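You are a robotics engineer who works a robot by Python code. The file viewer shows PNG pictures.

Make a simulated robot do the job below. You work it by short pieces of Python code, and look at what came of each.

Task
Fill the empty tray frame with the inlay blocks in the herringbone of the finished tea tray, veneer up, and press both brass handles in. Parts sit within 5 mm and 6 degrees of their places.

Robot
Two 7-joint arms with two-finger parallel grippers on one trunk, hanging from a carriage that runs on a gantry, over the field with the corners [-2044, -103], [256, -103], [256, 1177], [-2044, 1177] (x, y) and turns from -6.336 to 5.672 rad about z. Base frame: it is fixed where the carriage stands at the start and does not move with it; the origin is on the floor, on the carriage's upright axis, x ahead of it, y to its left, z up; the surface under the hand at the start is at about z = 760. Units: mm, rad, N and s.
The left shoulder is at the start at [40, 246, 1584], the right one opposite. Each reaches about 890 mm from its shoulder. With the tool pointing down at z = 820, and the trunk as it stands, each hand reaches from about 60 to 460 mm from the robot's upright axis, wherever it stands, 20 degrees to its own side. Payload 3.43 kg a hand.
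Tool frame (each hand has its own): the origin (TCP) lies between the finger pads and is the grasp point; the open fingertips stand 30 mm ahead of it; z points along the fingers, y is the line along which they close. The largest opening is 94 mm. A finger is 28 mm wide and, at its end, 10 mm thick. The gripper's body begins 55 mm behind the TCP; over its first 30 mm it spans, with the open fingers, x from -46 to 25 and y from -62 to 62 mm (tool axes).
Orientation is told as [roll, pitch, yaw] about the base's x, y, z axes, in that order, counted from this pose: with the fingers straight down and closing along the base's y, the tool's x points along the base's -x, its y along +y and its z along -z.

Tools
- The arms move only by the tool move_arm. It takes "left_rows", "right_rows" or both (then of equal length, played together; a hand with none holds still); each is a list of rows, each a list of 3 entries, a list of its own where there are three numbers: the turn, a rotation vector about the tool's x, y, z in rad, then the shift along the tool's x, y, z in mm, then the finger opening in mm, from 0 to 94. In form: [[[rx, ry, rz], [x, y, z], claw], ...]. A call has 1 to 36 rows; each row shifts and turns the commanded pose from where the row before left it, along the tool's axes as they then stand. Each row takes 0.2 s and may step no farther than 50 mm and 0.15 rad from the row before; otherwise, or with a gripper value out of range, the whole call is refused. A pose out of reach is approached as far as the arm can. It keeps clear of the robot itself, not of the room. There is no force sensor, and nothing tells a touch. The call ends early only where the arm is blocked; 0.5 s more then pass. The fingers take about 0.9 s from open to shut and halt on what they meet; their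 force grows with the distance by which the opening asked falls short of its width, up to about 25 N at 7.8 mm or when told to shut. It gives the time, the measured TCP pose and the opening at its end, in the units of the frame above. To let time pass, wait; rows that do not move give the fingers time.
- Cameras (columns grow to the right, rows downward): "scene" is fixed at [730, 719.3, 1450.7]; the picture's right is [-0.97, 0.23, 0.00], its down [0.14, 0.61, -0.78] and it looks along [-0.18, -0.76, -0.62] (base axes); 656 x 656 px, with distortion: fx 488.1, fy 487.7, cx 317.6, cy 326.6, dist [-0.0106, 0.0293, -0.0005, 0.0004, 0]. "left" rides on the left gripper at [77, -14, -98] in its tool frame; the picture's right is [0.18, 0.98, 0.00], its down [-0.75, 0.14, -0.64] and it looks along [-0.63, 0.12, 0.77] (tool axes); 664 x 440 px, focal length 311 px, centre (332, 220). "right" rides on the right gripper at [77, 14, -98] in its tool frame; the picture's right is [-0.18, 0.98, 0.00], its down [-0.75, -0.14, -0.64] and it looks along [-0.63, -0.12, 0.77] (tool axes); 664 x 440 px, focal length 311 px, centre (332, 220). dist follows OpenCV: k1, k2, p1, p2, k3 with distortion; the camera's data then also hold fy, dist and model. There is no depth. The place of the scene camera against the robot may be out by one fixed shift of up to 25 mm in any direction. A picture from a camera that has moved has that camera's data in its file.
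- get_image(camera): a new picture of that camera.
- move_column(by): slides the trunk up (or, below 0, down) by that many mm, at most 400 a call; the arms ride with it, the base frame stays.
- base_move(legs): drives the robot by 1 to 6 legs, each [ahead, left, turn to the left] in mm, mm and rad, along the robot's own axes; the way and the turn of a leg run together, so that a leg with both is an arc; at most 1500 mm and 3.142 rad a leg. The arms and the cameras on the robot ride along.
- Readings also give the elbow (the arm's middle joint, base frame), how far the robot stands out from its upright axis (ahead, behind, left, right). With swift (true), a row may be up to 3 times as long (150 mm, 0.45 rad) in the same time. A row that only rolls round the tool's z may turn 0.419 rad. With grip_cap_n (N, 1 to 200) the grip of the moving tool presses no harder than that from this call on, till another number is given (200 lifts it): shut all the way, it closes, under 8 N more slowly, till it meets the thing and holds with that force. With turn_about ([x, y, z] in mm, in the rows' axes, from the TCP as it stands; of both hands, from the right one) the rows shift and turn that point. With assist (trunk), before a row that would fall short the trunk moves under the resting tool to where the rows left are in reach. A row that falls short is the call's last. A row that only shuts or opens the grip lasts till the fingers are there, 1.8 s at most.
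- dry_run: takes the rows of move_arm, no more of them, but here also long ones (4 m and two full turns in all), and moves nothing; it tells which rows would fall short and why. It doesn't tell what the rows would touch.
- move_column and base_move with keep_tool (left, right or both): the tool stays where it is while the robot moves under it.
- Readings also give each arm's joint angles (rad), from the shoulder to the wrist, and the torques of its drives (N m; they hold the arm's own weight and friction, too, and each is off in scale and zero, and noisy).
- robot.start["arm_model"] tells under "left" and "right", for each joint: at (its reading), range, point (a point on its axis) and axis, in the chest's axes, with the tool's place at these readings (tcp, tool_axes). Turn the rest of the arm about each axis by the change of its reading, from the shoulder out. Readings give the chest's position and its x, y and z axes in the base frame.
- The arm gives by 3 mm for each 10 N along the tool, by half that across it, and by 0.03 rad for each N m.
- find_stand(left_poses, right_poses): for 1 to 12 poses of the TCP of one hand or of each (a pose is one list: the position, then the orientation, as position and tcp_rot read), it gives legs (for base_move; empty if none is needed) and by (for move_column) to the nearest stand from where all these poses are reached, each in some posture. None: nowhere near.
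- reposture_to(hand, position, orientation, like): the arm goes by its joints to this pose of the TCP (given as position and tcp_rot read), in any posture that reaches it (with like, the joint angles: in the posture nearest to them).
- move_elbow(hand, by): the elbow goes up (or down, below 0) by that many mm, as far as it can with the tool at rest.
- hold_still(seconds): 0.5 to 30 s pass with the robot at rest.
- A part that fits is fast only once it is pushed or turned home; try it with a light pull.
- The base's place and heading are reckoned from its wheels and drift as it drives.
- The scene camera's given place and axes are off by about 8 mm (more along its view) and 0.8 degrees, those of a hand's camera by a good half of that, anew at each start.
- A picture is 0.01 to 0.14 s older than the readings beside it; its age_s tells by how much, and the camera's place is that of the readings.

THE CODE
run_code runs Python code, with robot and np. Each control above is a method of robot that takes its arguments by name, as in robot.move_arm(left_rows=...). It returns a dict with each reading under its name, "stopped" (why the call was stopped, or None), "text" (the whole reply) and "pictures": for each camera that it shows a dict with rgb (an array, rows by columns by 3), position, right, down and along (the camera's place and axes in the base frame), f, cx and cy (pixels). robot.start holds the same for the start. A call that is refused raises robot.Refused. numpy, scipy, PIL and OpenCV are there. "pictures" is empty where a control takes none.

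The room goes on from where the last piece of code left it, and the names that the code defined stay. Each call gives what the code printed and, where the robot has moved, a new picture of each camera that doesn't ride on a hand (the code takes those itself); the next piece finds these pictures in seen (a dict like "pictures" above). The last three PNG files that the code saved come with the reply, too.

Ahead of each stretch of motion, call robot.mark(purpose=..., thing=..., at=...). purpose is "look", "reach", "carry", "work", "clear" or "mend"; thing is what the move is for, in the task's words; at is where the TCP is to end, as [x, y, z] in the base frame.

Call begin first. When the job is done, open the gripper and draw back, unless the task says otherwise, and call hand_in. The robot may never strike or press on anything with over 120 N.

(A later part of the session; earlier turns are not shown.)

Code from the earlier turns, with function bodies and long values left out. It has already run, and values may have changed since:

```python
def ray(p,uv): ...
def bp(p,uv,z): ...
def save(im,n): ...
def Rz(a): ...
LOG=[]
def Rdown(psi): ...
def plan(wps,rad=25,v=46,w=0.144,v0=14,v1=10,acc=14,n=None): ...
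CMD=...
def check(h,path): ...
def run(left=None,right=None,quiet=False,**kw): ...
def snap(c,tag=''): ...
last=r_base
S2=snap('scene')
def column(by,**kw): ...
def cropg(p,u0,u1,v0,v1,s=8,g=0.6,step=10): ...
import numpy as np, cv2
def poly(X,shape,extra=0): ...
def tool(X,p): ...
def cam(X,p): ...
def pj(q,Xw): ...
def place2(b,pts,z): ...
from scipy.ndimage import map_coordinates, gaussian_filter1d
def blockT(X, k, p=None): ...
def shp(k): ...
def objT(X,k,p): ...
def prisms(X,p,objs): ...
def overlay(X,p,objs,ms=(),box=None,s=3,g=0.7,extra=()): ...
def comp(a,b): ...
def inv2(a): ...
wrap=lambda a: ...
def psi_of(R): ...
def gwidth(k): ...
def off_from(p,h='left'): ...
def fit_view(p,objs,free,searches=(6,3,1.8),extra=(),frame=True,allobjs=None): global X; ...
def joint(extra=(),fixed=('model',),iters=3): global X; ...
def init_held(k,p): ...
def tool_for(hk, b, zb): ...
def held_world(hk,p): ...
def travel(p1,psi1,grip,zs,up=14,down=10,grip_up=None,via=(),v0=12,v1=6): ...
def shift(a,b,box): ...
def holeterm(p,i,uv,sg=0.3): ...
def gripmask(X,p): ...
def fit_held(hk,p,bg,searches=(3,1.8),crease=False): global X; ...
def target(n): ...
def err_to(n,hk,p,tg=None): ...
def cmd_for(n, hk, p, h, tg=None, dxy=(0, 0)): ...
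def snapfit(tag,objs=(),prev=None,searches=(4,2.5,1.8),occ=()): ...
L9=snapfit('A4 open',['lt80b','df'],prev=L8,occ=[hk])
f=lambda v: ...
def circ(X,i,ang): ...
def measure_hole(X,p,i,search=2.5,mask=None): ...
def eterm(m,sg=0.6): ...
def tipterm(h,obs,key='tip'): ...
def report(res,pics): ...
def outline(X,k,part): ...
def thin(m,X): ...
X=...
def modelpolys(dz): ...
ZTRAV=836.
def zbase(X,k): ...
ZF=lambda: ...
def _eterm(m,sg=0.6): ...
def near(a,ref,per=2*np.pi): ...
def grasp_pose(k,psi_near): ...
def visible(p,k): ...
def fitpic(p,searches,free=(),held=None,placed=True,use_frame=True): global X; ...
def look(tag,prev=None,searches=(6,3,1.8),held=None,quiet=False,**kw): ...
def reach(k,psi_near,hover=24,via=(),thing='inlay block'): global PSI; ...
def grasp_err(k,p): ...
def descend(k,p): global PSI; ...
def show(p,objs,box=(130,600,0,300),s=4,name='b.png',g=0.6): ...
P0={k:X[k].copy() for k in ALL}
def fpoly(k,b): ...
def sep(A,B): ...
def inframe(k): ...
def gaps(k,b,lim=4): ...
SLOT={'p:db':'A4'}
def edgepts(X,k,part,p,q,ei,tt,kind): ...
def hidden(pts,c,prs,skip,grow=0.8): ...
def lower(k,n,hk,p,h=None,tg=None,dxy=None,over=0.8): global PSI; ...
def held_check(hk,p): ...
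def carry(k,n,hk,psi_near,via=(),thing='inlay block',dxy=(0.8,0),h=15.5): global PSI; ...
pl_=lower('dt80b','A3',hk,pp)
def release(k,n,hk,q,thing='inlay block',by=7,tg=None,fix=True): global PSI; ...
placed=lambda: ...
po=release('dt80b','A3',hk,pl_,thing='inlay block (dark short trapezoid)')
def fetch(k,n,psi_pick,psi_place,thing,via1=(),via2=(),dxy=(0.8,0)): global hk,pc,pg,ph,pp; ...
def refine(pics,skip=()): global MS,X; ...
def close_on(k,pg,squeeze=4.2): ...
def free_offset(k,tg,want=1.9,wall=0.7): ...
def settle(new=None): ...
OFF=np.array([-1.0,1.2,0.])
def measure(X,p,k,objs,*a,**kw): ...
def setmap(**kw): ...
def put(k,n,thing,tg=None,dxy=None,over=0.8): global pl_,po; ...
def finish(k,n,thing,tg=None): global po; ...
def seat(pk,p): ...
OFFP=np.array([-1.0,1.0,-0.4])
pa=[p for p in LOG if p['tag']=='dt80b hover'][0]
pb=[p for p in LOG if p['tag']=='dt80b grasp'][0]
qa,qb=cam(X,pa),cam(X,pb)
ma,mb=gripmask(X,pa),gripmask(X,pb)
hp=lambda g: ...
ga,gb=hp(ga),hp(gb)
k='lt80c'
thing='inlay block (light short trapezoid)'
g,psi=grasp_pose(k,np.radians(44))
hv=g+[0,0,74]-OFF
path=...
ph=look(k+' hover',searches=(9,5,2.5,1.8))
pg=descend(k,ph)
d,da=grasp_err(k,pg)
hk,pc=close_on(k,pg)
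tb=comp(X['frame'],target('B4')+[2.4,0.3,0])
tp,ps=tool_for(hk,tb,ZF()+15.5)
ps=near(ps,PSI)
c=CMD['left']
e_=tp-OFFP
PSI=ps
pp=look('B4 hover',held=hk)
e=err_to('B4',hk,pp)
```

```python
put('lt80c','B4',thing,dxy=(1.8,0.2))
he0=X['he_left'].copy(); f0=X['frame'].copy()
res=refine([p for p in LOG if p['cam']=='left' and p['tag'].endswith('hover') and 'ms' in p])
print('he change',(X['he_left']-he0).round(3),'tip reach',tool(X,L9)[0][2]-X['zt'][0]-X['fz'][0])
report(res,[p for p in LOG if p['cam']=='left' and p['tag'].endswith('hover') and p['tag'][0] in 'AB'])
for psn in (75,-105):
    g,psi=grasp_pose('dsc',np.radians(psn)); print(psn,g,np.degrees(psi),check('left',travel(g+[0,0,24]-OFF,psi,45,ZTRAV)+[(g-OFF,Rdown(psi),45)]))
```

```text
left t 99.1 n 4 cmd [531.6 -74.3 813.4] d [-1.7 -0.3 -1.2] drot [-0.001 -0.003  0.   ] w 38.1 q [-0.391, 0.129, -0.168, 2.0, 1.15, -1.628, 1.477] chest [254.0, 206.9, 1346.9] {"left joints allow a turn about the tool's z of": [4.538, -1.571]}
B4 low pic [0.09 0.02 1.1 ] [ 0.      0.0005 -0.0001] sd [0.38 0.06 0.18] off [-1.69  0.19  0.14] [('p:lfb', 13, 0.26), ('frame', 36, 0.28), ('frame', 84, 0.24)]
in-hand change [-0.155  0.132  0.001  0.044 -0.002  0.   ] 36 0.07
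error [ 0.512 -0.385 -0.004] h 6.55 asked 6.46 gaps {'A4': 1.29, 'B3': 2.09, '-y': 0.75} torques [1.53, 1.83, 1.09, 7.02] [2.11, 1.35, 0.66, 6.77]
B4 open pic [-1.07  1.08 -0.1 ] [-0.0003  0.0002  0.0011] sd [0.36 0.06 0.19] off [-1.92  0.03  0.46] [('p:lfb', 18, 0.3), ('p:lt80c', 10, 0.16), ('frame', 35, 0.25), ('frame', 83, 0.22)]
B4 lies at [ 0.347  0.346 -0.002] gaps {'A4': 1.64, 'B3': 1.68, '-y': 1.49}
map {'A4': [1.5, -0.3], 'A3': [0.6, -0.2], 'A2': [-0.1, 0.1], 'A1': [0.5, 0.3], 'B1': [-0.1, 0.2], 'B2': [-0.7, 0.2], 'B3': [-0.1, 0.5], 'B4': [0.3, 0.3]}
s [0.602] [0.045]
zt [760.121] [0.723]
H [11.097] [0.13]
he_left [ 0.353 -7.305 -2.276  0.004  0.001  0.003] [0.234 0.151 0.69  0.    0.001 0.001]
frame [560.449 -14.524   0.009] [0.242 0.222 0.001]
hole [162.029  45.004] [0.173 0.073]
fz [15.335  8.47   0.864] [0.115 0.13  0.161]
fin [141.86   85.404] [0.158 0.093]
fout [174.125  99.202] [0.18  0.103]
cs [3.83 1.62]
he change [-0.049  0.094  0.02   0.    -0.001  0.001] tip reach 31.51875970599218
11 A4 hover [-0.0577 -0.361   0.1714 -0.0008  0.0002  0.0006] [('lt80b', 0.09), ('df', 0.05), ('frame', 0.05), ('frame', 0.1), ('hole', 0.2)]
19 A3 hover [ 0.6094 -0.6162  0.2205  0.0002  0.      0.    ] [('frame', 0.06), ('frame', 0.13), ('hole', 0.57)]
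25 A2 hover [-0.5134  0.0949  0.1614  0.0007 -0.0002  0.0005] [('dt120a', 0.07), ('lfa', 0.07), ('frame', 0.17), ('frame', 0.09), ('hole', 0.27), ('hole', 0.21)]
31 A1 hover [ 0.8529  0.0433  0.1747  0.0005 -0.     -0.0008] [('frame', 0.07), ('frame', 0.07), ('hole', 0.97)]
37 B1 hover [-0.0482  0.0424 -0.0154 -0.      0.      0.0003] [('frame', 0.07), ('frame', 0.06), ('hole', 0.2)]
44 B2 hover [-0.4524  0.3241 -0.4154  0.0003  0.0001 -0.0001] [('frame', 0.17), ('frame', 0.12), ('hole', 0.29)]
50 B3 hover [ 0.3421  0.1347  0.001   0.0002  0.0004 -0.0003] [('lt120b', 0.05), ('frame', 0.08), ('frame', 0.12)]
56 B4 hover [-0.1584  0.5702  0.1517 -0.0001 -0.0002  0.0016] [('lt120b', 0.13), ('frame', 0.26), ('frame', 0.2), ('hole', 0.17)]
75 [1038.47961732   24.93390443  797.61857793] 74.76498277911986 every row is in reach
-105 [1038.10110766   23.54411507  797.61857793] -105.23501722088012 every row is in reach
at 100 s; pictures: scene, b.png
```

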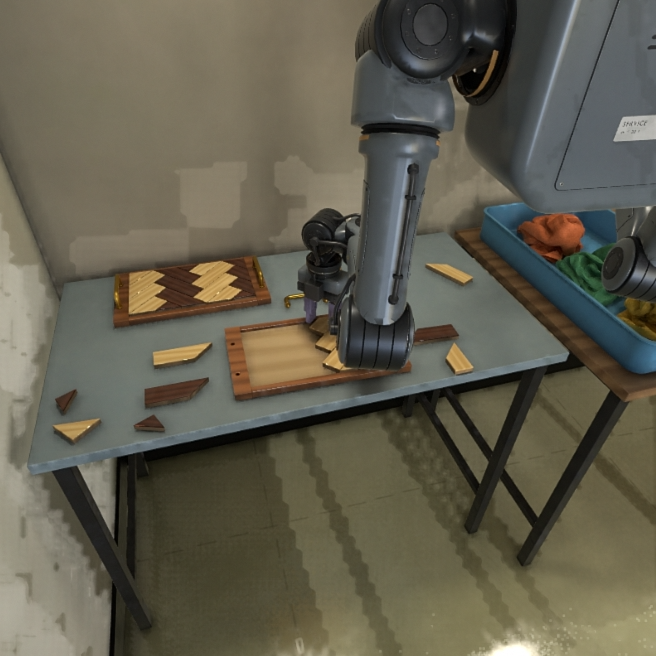

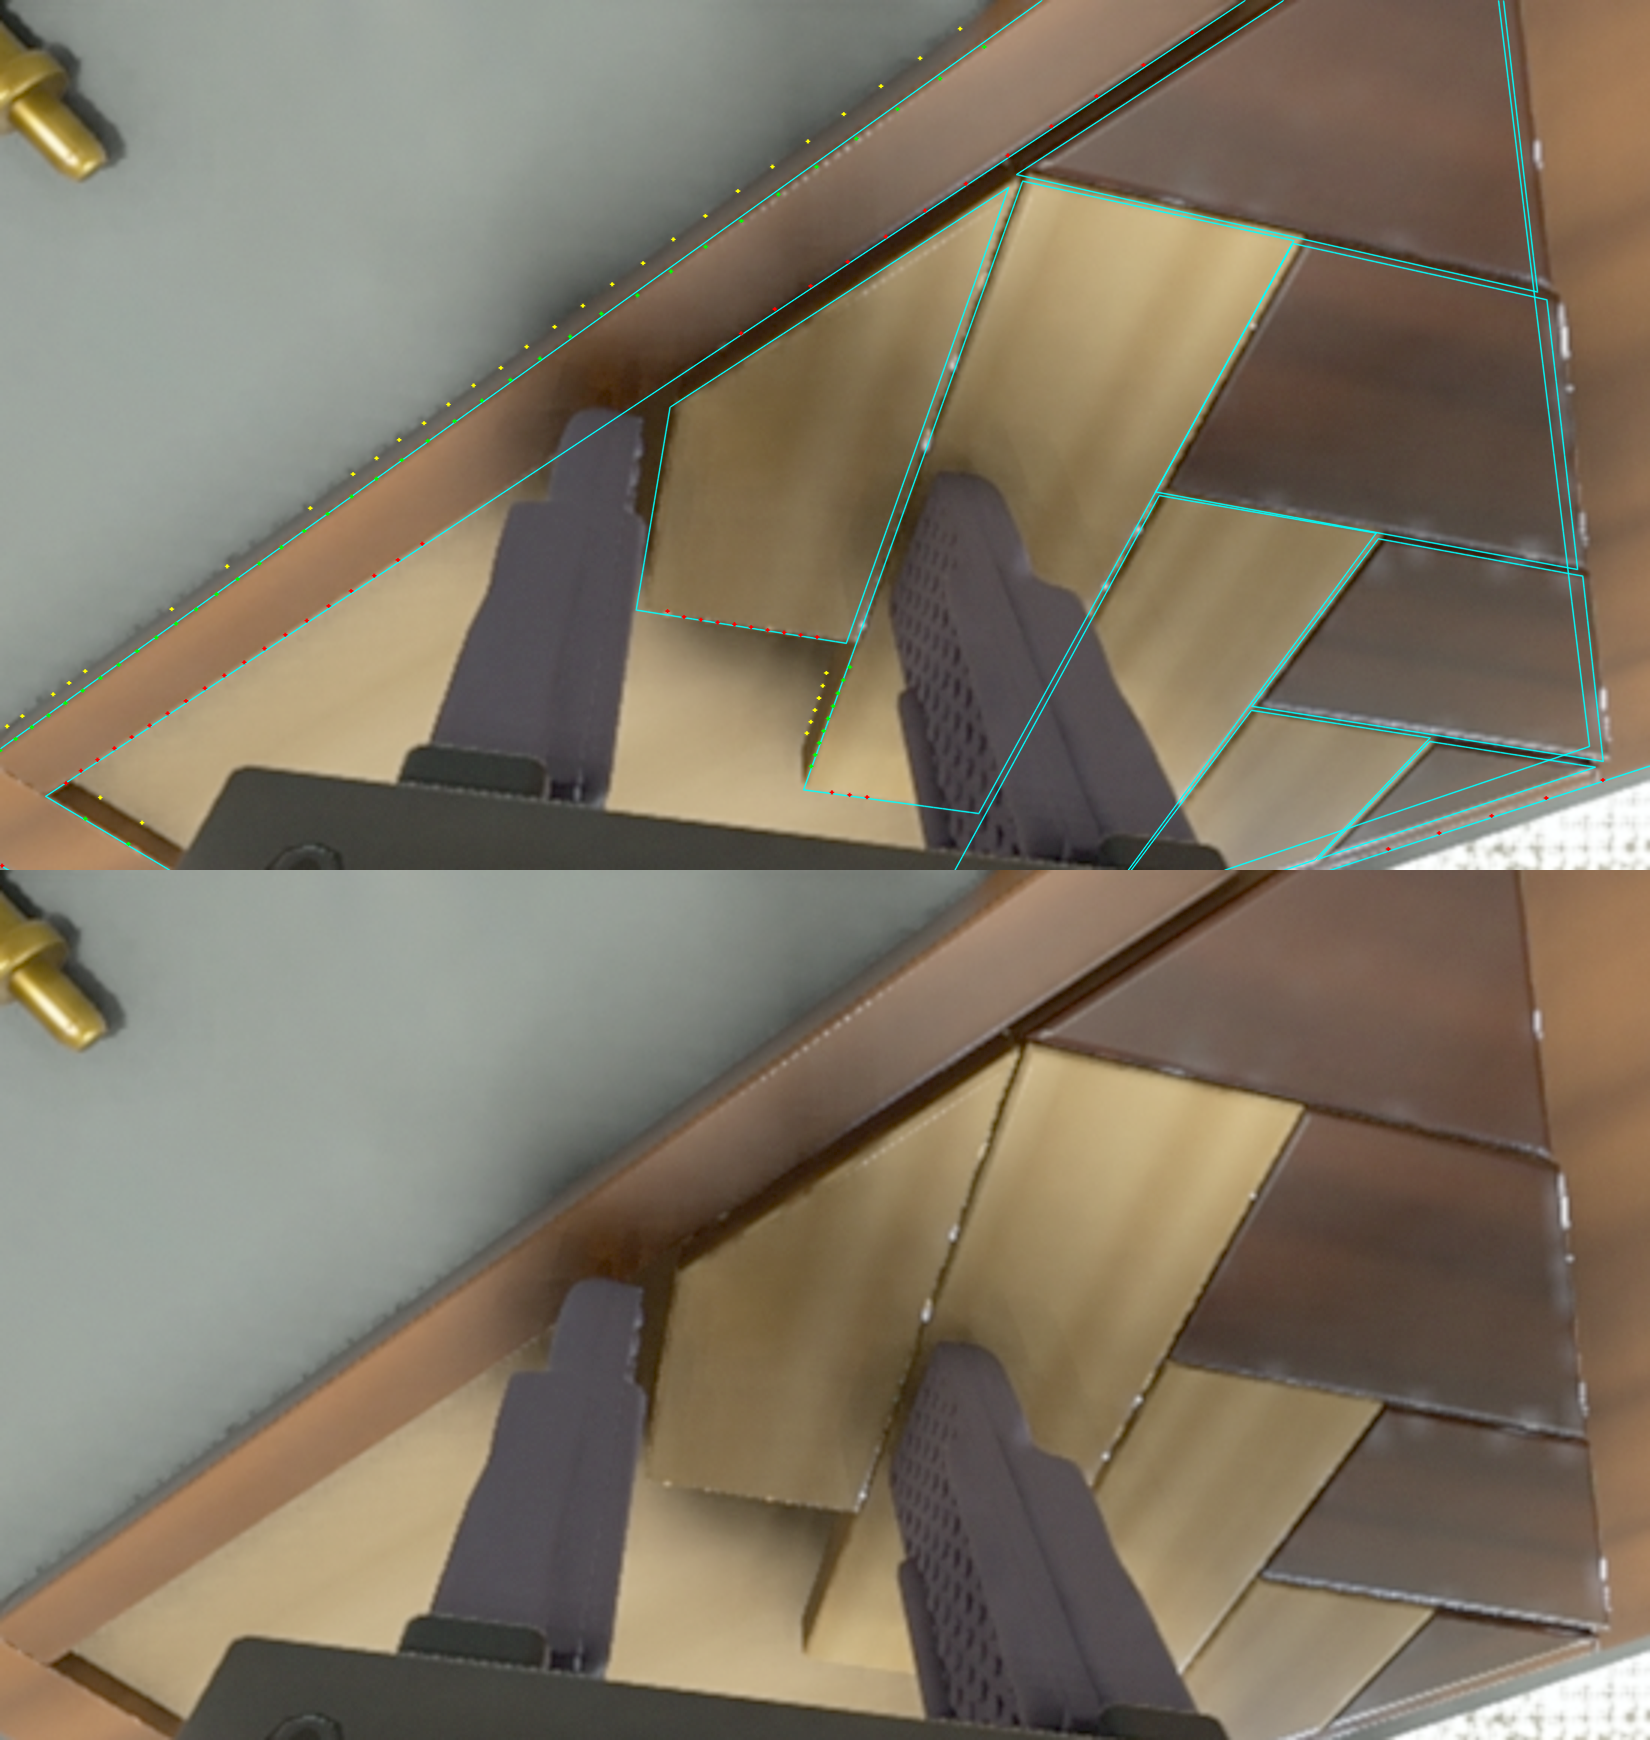

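```python
TIPZ=31.7; OFFP=np.array([-1.3,0.6,0.])
fetch('dsc','C5',-105,1,'inlay block (small dark triangle)',dxy=(2.4,0.3))
```

```text
left t 104.8 n 22 cmd [1039.1   22.3  821.5] d [-2.1  1.4  1.4] drot [-0.002  0.005  0.002] w 44.3 q [0.084, 0.527, 1.389, 0.96, -0.154, -1.494, -1.468] chest [253.9, 206.9, 1346.9] {"left joints allow a turn about the tool's z of": [3.84, -6.283]}
dsc hover pic [ 0.17 -0.58 -0.75] [ 0.0003 -0.0008 -0.0001] sd [0.29 0.29 0.3 ] off [-2.    0.56 -0.36] [('lb', 24, 0.1), ('dt120b', 20, 0.09), ('dsc', 19, 0.11), ('lt120b', 41, 0.17), ('frame', 1, 0.5)]
block moved in the fit by [0.224 0.442 0.   ]
left t 105.9 n 3 cmd [1040.3   23.4  797.9] d [-2.   1.   0.7] drot [-0.002  0.005  0.002] w 40.2 q [0.08, 0.55, 1.379, 0.859, -0.148, -1.415, -1.468] chest [254.1, 206.9, 1346.9] {"left joints allow a turn about the tool's z of": [4.014, -6.283]}
dsc grasp pic [-0.4  -0.29 -0.2 ] [ 0.0003 -0.0002 -0.0003] sd [0.3  0.3  0.31] off [-2.51  0.76 -0.3 ] [('lb', 29, 0.11), ('dt120b', 12, 0.12), ('dsc', 21, 0.06), ('lt120b', 33, 0.19)]
grasp error [ 0.35 -0.12 -0.06] -0.0015
left t 106.9 n 1 cmd [1040.3   23.4  797.9] d [-2.   1.1  0.8] drot [-0.002  0.005  0.002] w 26.5 q [0.08, 0.55, 1.381, 0.86, -0.148, -1.415, -1.468] chest [254.1, 206.9, 1346.9] {"left joints allow a turn about the tool's z of": [4.014, -6.283]}
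dsc closed pic [-0.44 -0.33 -0.3 ] [ 0.0004 -0.0003 -0.    ] sd [0.3  0.3  0.31] off [-2.56  0.82 -0.3 ] [('lb', 30, 0.1), ('dt120b', 13, 0.09), ('dsc', 16, 0.19), ('lt120b', 33, 0.17)]
prior [ 0.802  0.125  3.14  26.354  0.     0.   ]
held:dsc [ 0.925  0.123  3.14  26.319  0.    -0.   ] [0.157 0.076 0.003 0.262 0.001 0.001] 29 0.13
depth 5.38 width 26.5
left t 110.7 n 17 cmd [564.4 -85.6 822.6] d [-3.2  0.6  0.4] drot [ 0.002 -0.001 -0.003] w 26.5 q [-0.4, 0.059, 0.017, 2.019, 0.85, -1.651, 0.791] chest [254.1, 207.0, 1346.9] {"left joints allow a turn about the tool's z of": [3.142, -2.443]}
C5 hover pic [ 0.03 -0.53 -0.26] [-0.0003  0.0001 -0.0003] sd [0.35 0.1  0.18] off [-2.7   0.26 -0.28] [('p:lfa', 22, 0.26), ('p:lfb', 9, 0.12), ('p:lt80c', 7, 0.12), ('frame', 30, 0.37), ('frame', 21, 0.24)]
in-hand change [-0.065 -0.099  0.006  0.018  0.    -0.001] 26 0.05
error to place [ 1.067  0.022 -0.002] 15.22 [-0.0018 -0.0013  1.    ] gaps there {'B4': 0.77, '-y': 1.15}
at 111 s; pictures: scene, a.png, b.png
```

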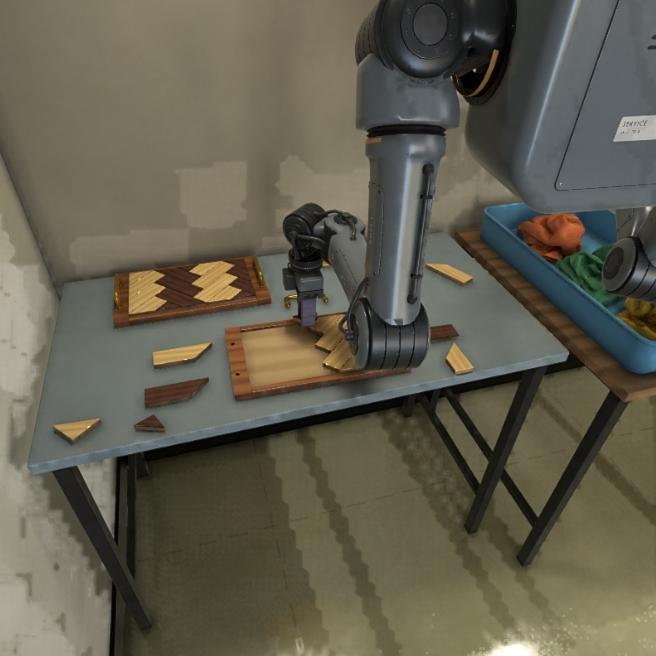

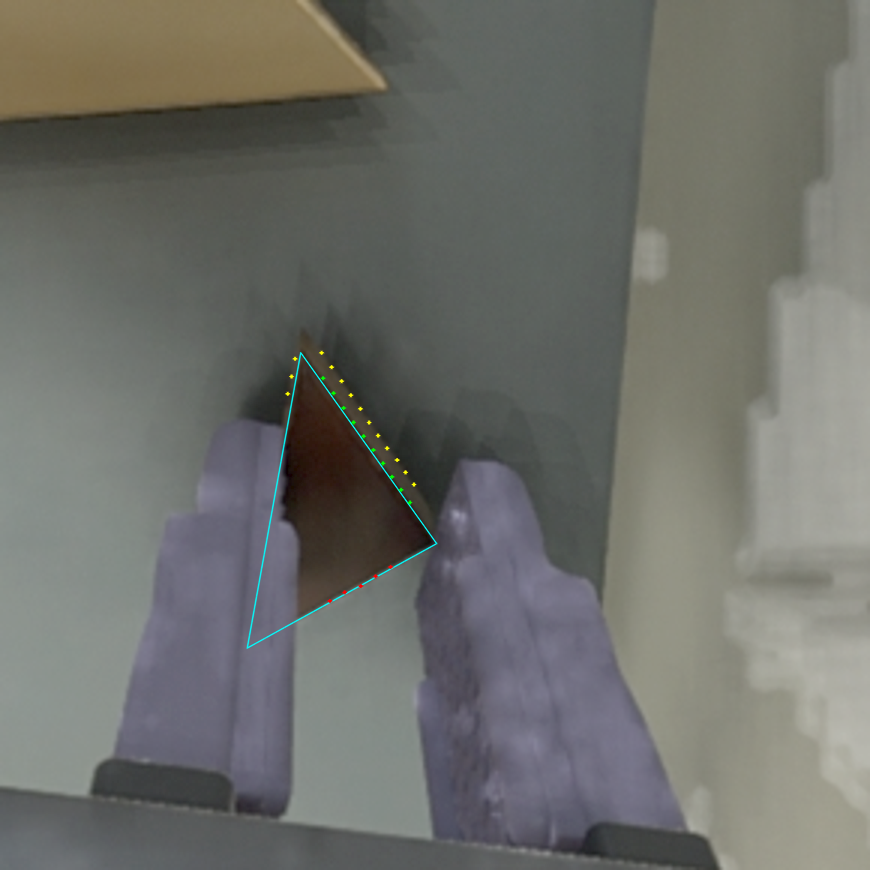

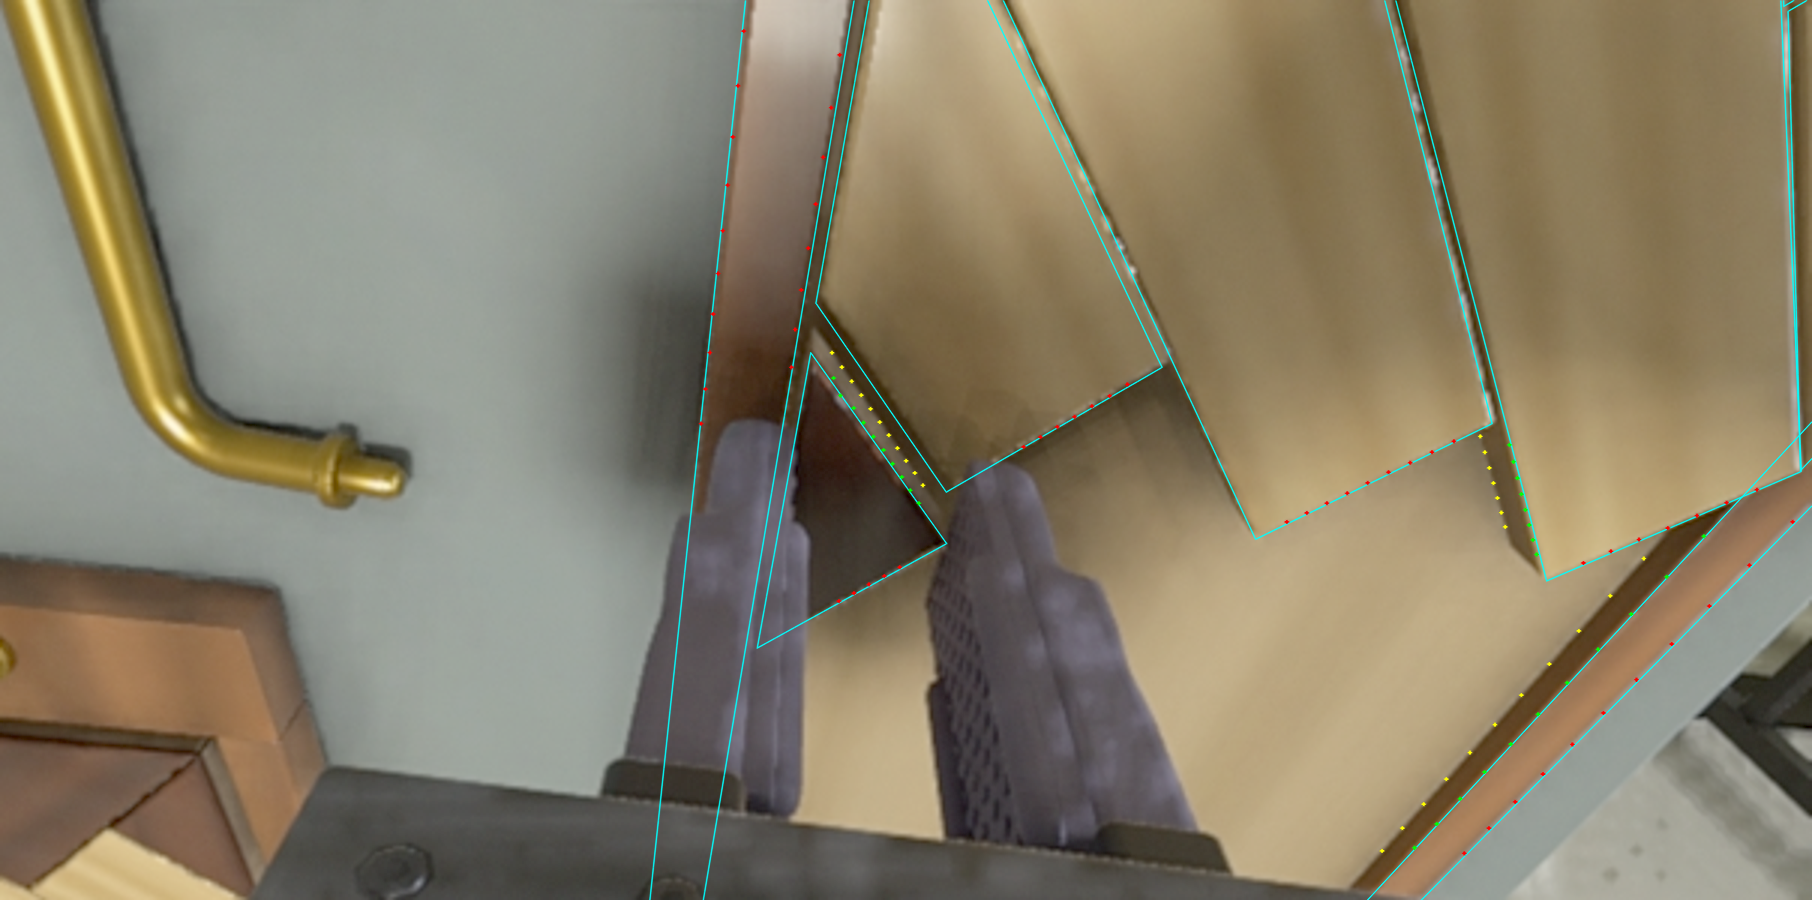

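```python
put('dsc','C5','inlay block (small dark triangle)',dxy=(1.9,0.2))
```

```text
left t 111.9 n 4 cmd [563.4 -85.7 813.6] d [-1.6 -0.5 -0.6] drot [ 0.002 -0.002 -0.   ] w 26.5 q [-0.391, 0.031, 0.031, 1.993, 0.85, -1.623, 0.773] chest [254.1, 206.9, 1346.9] {"left joints allow a turn about the tool's z of": [3.316, -2.618]}
C5 low pic [-0.51  0.71  0.34] [ 0.     -0.0001  0.0001] sd [0.32 0.09 0.18] off [-2.05 -0.04  0.18] [('p:lfa', 23, 0.32), ('p:lfb', 9, 0.09), ('p:lt80c', 6, 0.08), ('frame', 29, 0.34), ('frame', 18, 0.29)]
in-hand change [-0.009 -0.194 -0.012  0.036 -0.     0.001] 16 0.07
error [ 0.671 -0.284  0.005] h 6.64 asked 6.18 gaps {'B4': 1.44, '-y': 0.75} torques [1.48, 1.52, 0.99, 7.29] [2.09, 1.13, 0.81, 7.31]
C5 open pic [-0.85  0.17 -0.5 ] [-0.0005  0.0003 -0.0003] sd [0.32 0.1  0.18] off [-2.3   0.08  0.17] [('p:lfa', 23, 0.29), ('p:lfb', 9, 0.1), ('p:lt80c', 5, 0.02), ('frame', 29, 0.41), ('frame', 17, 0.18)]
C5 lies at [0. 0. 0.] gaps {'B4': 0.76, '-y': 1.15}
map {'A4': [1.5, -0.3], 'A3': [0.6, -0.1], 'A2': [0.0, 0.1], 'A1': [0.6, 0.3], 'B1': [-0.0, 0.2], 'B2': [-0.6, 0.7], 'B3': [0.2, 0.7], 'B4': [0.6, 0.5], 'C5': [0.0, 0.0]}
at 113 s; pictures: scene, b.png
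```

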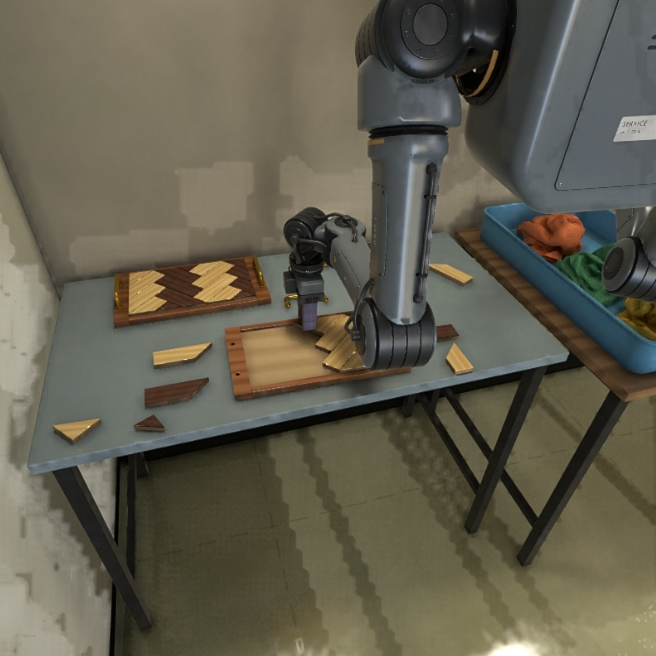

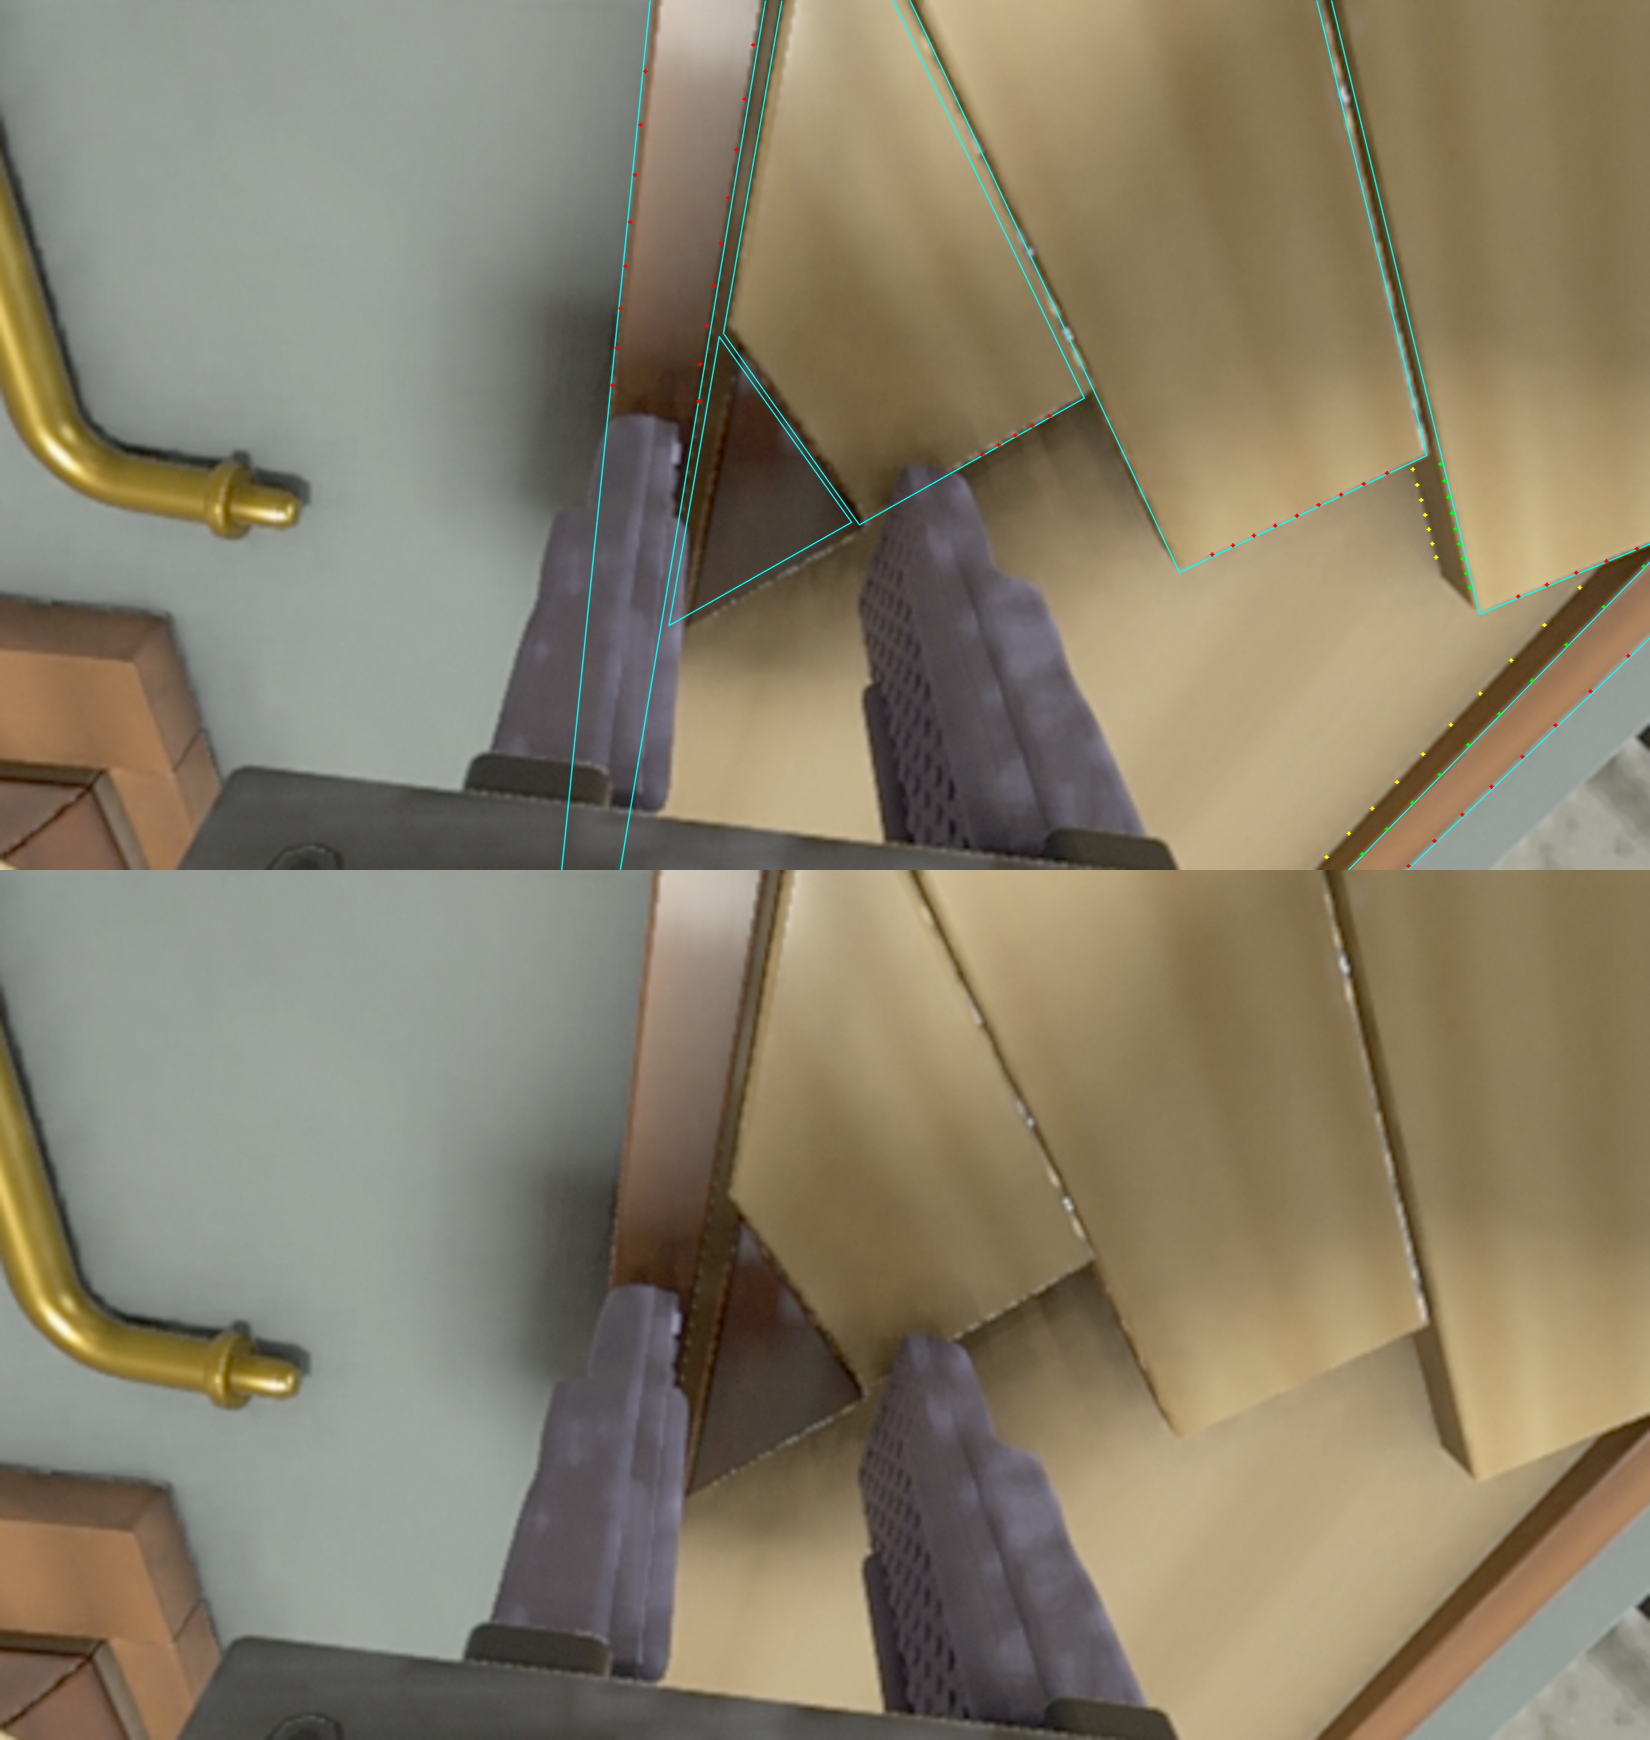

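```python
save(np.hstack([cropg(p,300,400,95,225,9,g=0.45) for p in (pl_,po)]),'b.png')
S=snap('scene'); save(overlay(X,S,[],box=(280,345,300,350),s=16,g=0.5),'a.png')
t3=place2(X['p:dsc'],poly(X,'small'),ZF()+X['H'][0]); print(pj(cam(X,po),t3).round(1))
```

```text
[[329.3 111.7]
 [312.5 208. ]
 [373.4 173.6]]
at 113 s; pictures: b.png, a.png
```

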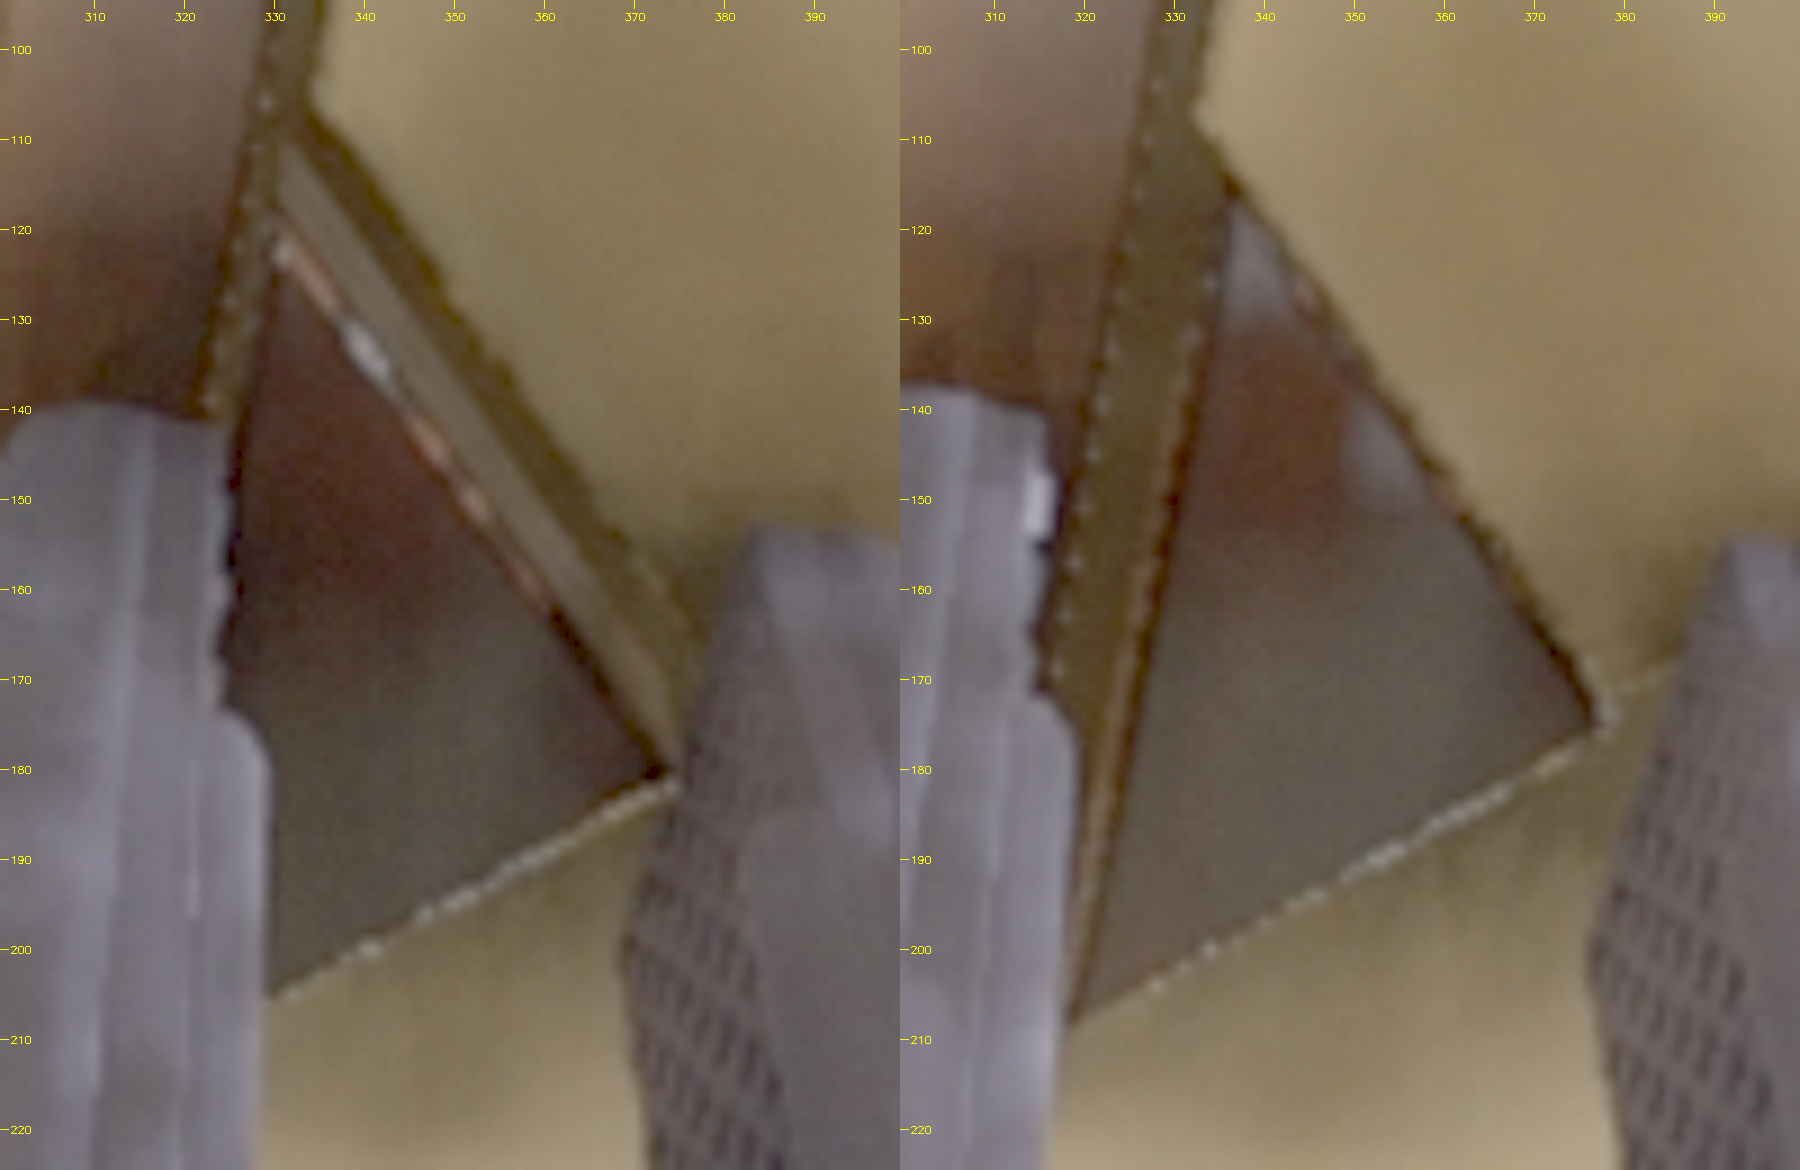

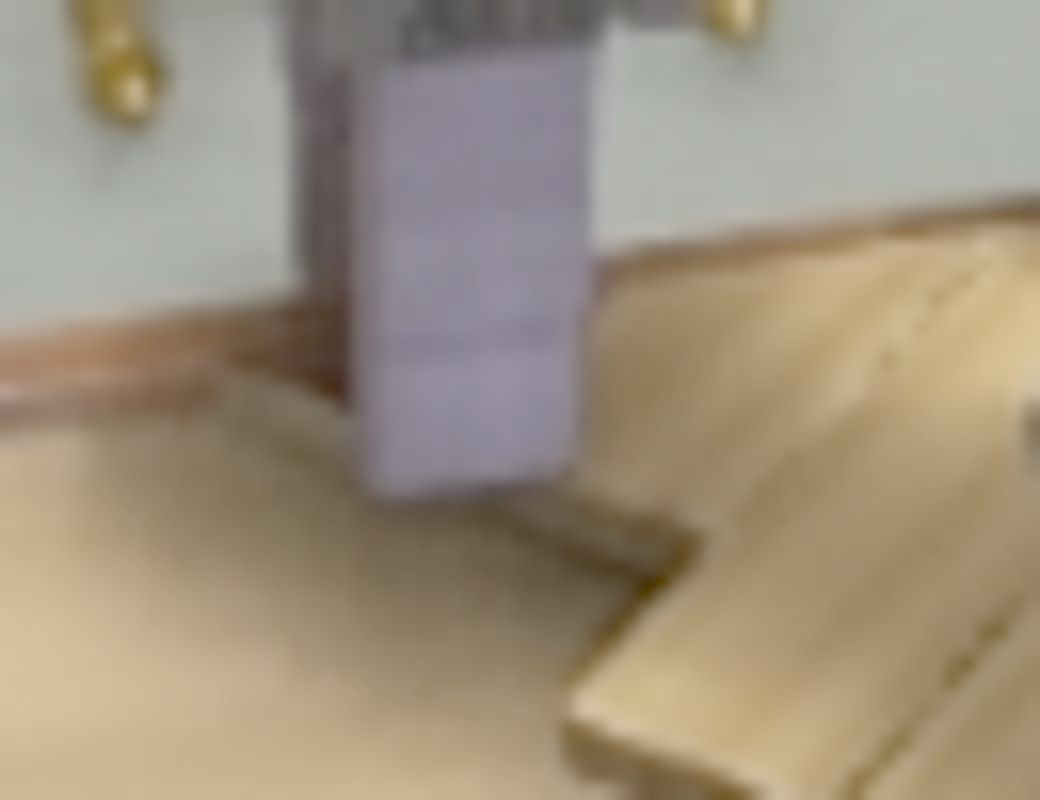

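```python
def corners(p,k,pts):
    W=bp(cam(X,p),np.array(list(pts.values()),float)+0.5,ZF()+X['H'][0]-0.5)[:,:2]; a=poly(X,shp(k),0.1)[list(pts)]
    t=X[k][2]
    if len(a)>1:
        da=a-a.mean(0); db_=W-W.mean(0); t=np.arctan2((da[:,0]*db_[:,1]-da[:,1]*db_[:,0]).sum(),(da*db_).sum())
    X[k]=np.r_[W.mean(0)-Rz(t)[:2,:2]@a.mean(0),near(t,X[k][2])]; P0[k]=X[k].copy(); print(SLOT[k],(inframe(k)-target(SLOT[k])).round(2))
corners(po,'p:dsc',{0:(335.5,113),1:(318.5,208.5),2:(378.5,174.5)})
corners(po,'p:lt80c',{2:(332.0,108.3),3:(378.0,172.5),0:(90+1093/3-.5,392/3-.5)})
settle()
fetch('dt120a','C4',0,-44,'inlay block (dark long trapezoid)',dxy=(3.5,0.5))
```

```text
C5 [0.23 2.94 0.01]
B4 [-0.28  1.3   0.  ]
map {'A4': [1.5, -0.3], 'A3': [0.6, -0.1], 'A2': [0.0, 0.1], 'A1': [0.6, 0.3], 'B1': [-0.0, 0.2], 'B2': [-0.6, 0.7], 'B3': [0.2, 0.7], 'B4': [-0.3, 1.3], 'C5': [0.2, 2.9]}
left t 115.4 n 10 cmd [300.   -9.1 821.5] d [-1.8 -0.8  0.3] drot [-0.002  0.001  0.005] w 58.4 q [-0.113, 0.363, -1.101, 2.002, 0.798, -1.651, 1.957] chest [254.0, 206.8, 1346.6] {"left joints allow a turn about the tool's z of": [6.283, -1.396]}
dt120a hover pic [ 0.36 -0.01  0.07] [-0.0001 -0.0002 -0.0003] sd [0.27 0.42 0.22] off [-1.04 -0.09  0.1 ] [('lt80a', 34, 0.11), ('dt120a', 52, 0.11), ('frame', 10, 0.17)]
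block moved in the fit by [ 0.166 -0.05   0.002]
left t 116.8 n 4 cmd [300.2  -7.8 797.4] d [-1.2 -0.4  1.9] drot [-0.    -0.001  0.005] w 52.3 q [-0.176, 0.312, -1.031, 1.93, 0.791, -1.578, 1.887] chest [254.1, 206.9, 1346.6] {"left joints allow a turn about the tool's z of": [6.283, -1.571]}
dt120a grasp pic [ 0.38  0.11 -0.52] [-0.0002  0.0001 -0.0002] sd [0.33 0.35 0.18] off [-1.27 -0.03  0.81] [('lt80a', 36, 0.1), ('dt120a', 57, 0.12)]
grasp error [ 0.21 -0.11 -0.7 ] 0.0002
left t 118.1 n 2 cmd [300.2  -7.8 796.7] d [-1.1 -0.5  2.5] drot [-0.    -0.001  0.005] w 38.4 q [-0.176, 0.312, -1.031, 1.93, 0.791, -1.576, 1.887] chest [254.1, 206.9, 1346.6] {"left joints allow a turn about the tool's z of": [6.283, -1.571]}
dt120a closed pic [ 0.24  0.27 -1.1 ] [ 0.0002  0.0003 -0.0002] sd [0.33 0.35 0.2 ] off [-1.31  0.07  0.78] [('lt80a', 36, 0.1), ('dt120a', 40, 0.16)]
prior [ 0.346  0.    -0.002 26.286  0.     0.   ]
held:dt120a [ 0.456  0.102  0.001 26.049  0.    -0.   ] [0.062 0.051 0.001 0.173 0.001 0.001] 63 0.19
depth 5.65 width 38.4
left t 120.8 n 11 cmd [585.9 -64.3 822.3] d [-2.   1.3  0.1] drot [-0.004  0.001  0.001] w 38.4 q [-0.457, -0.068, 0.199, 2.073, 0.607, -1.618, 0.038] chest [253.4, 205.9, 1345.7] {"left joints allow a turn about the tool's z of": [1.571, -3.316]}
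C4 hover pic [-0.03 -0.69  0.59] [-0.0002 -0.0004  0.0002] sd [0.22 0.11 0.1 ] off [-1.77  1.17  0.48] [('dt120b', 23, 0.06), ('p:lfb', 15, 0.15), ('p:dsc', 5, 0.07), ('frame', 56, 0.11), ('frame', 25, 0.11)]
in-hand change [ 0.077 -0.149 -0.002  0.006 -0.001 -0.002] 53 0.03
error to place [3.031 0.995 0.002] 15.98 [-0.      0.0021  1.    ] gaps there {'B3': 0.91, 'B4': 0.08, 'C5': -1.42, '-y': 1.15}
at 121 s; pictures: scene, a.png, b.png
```

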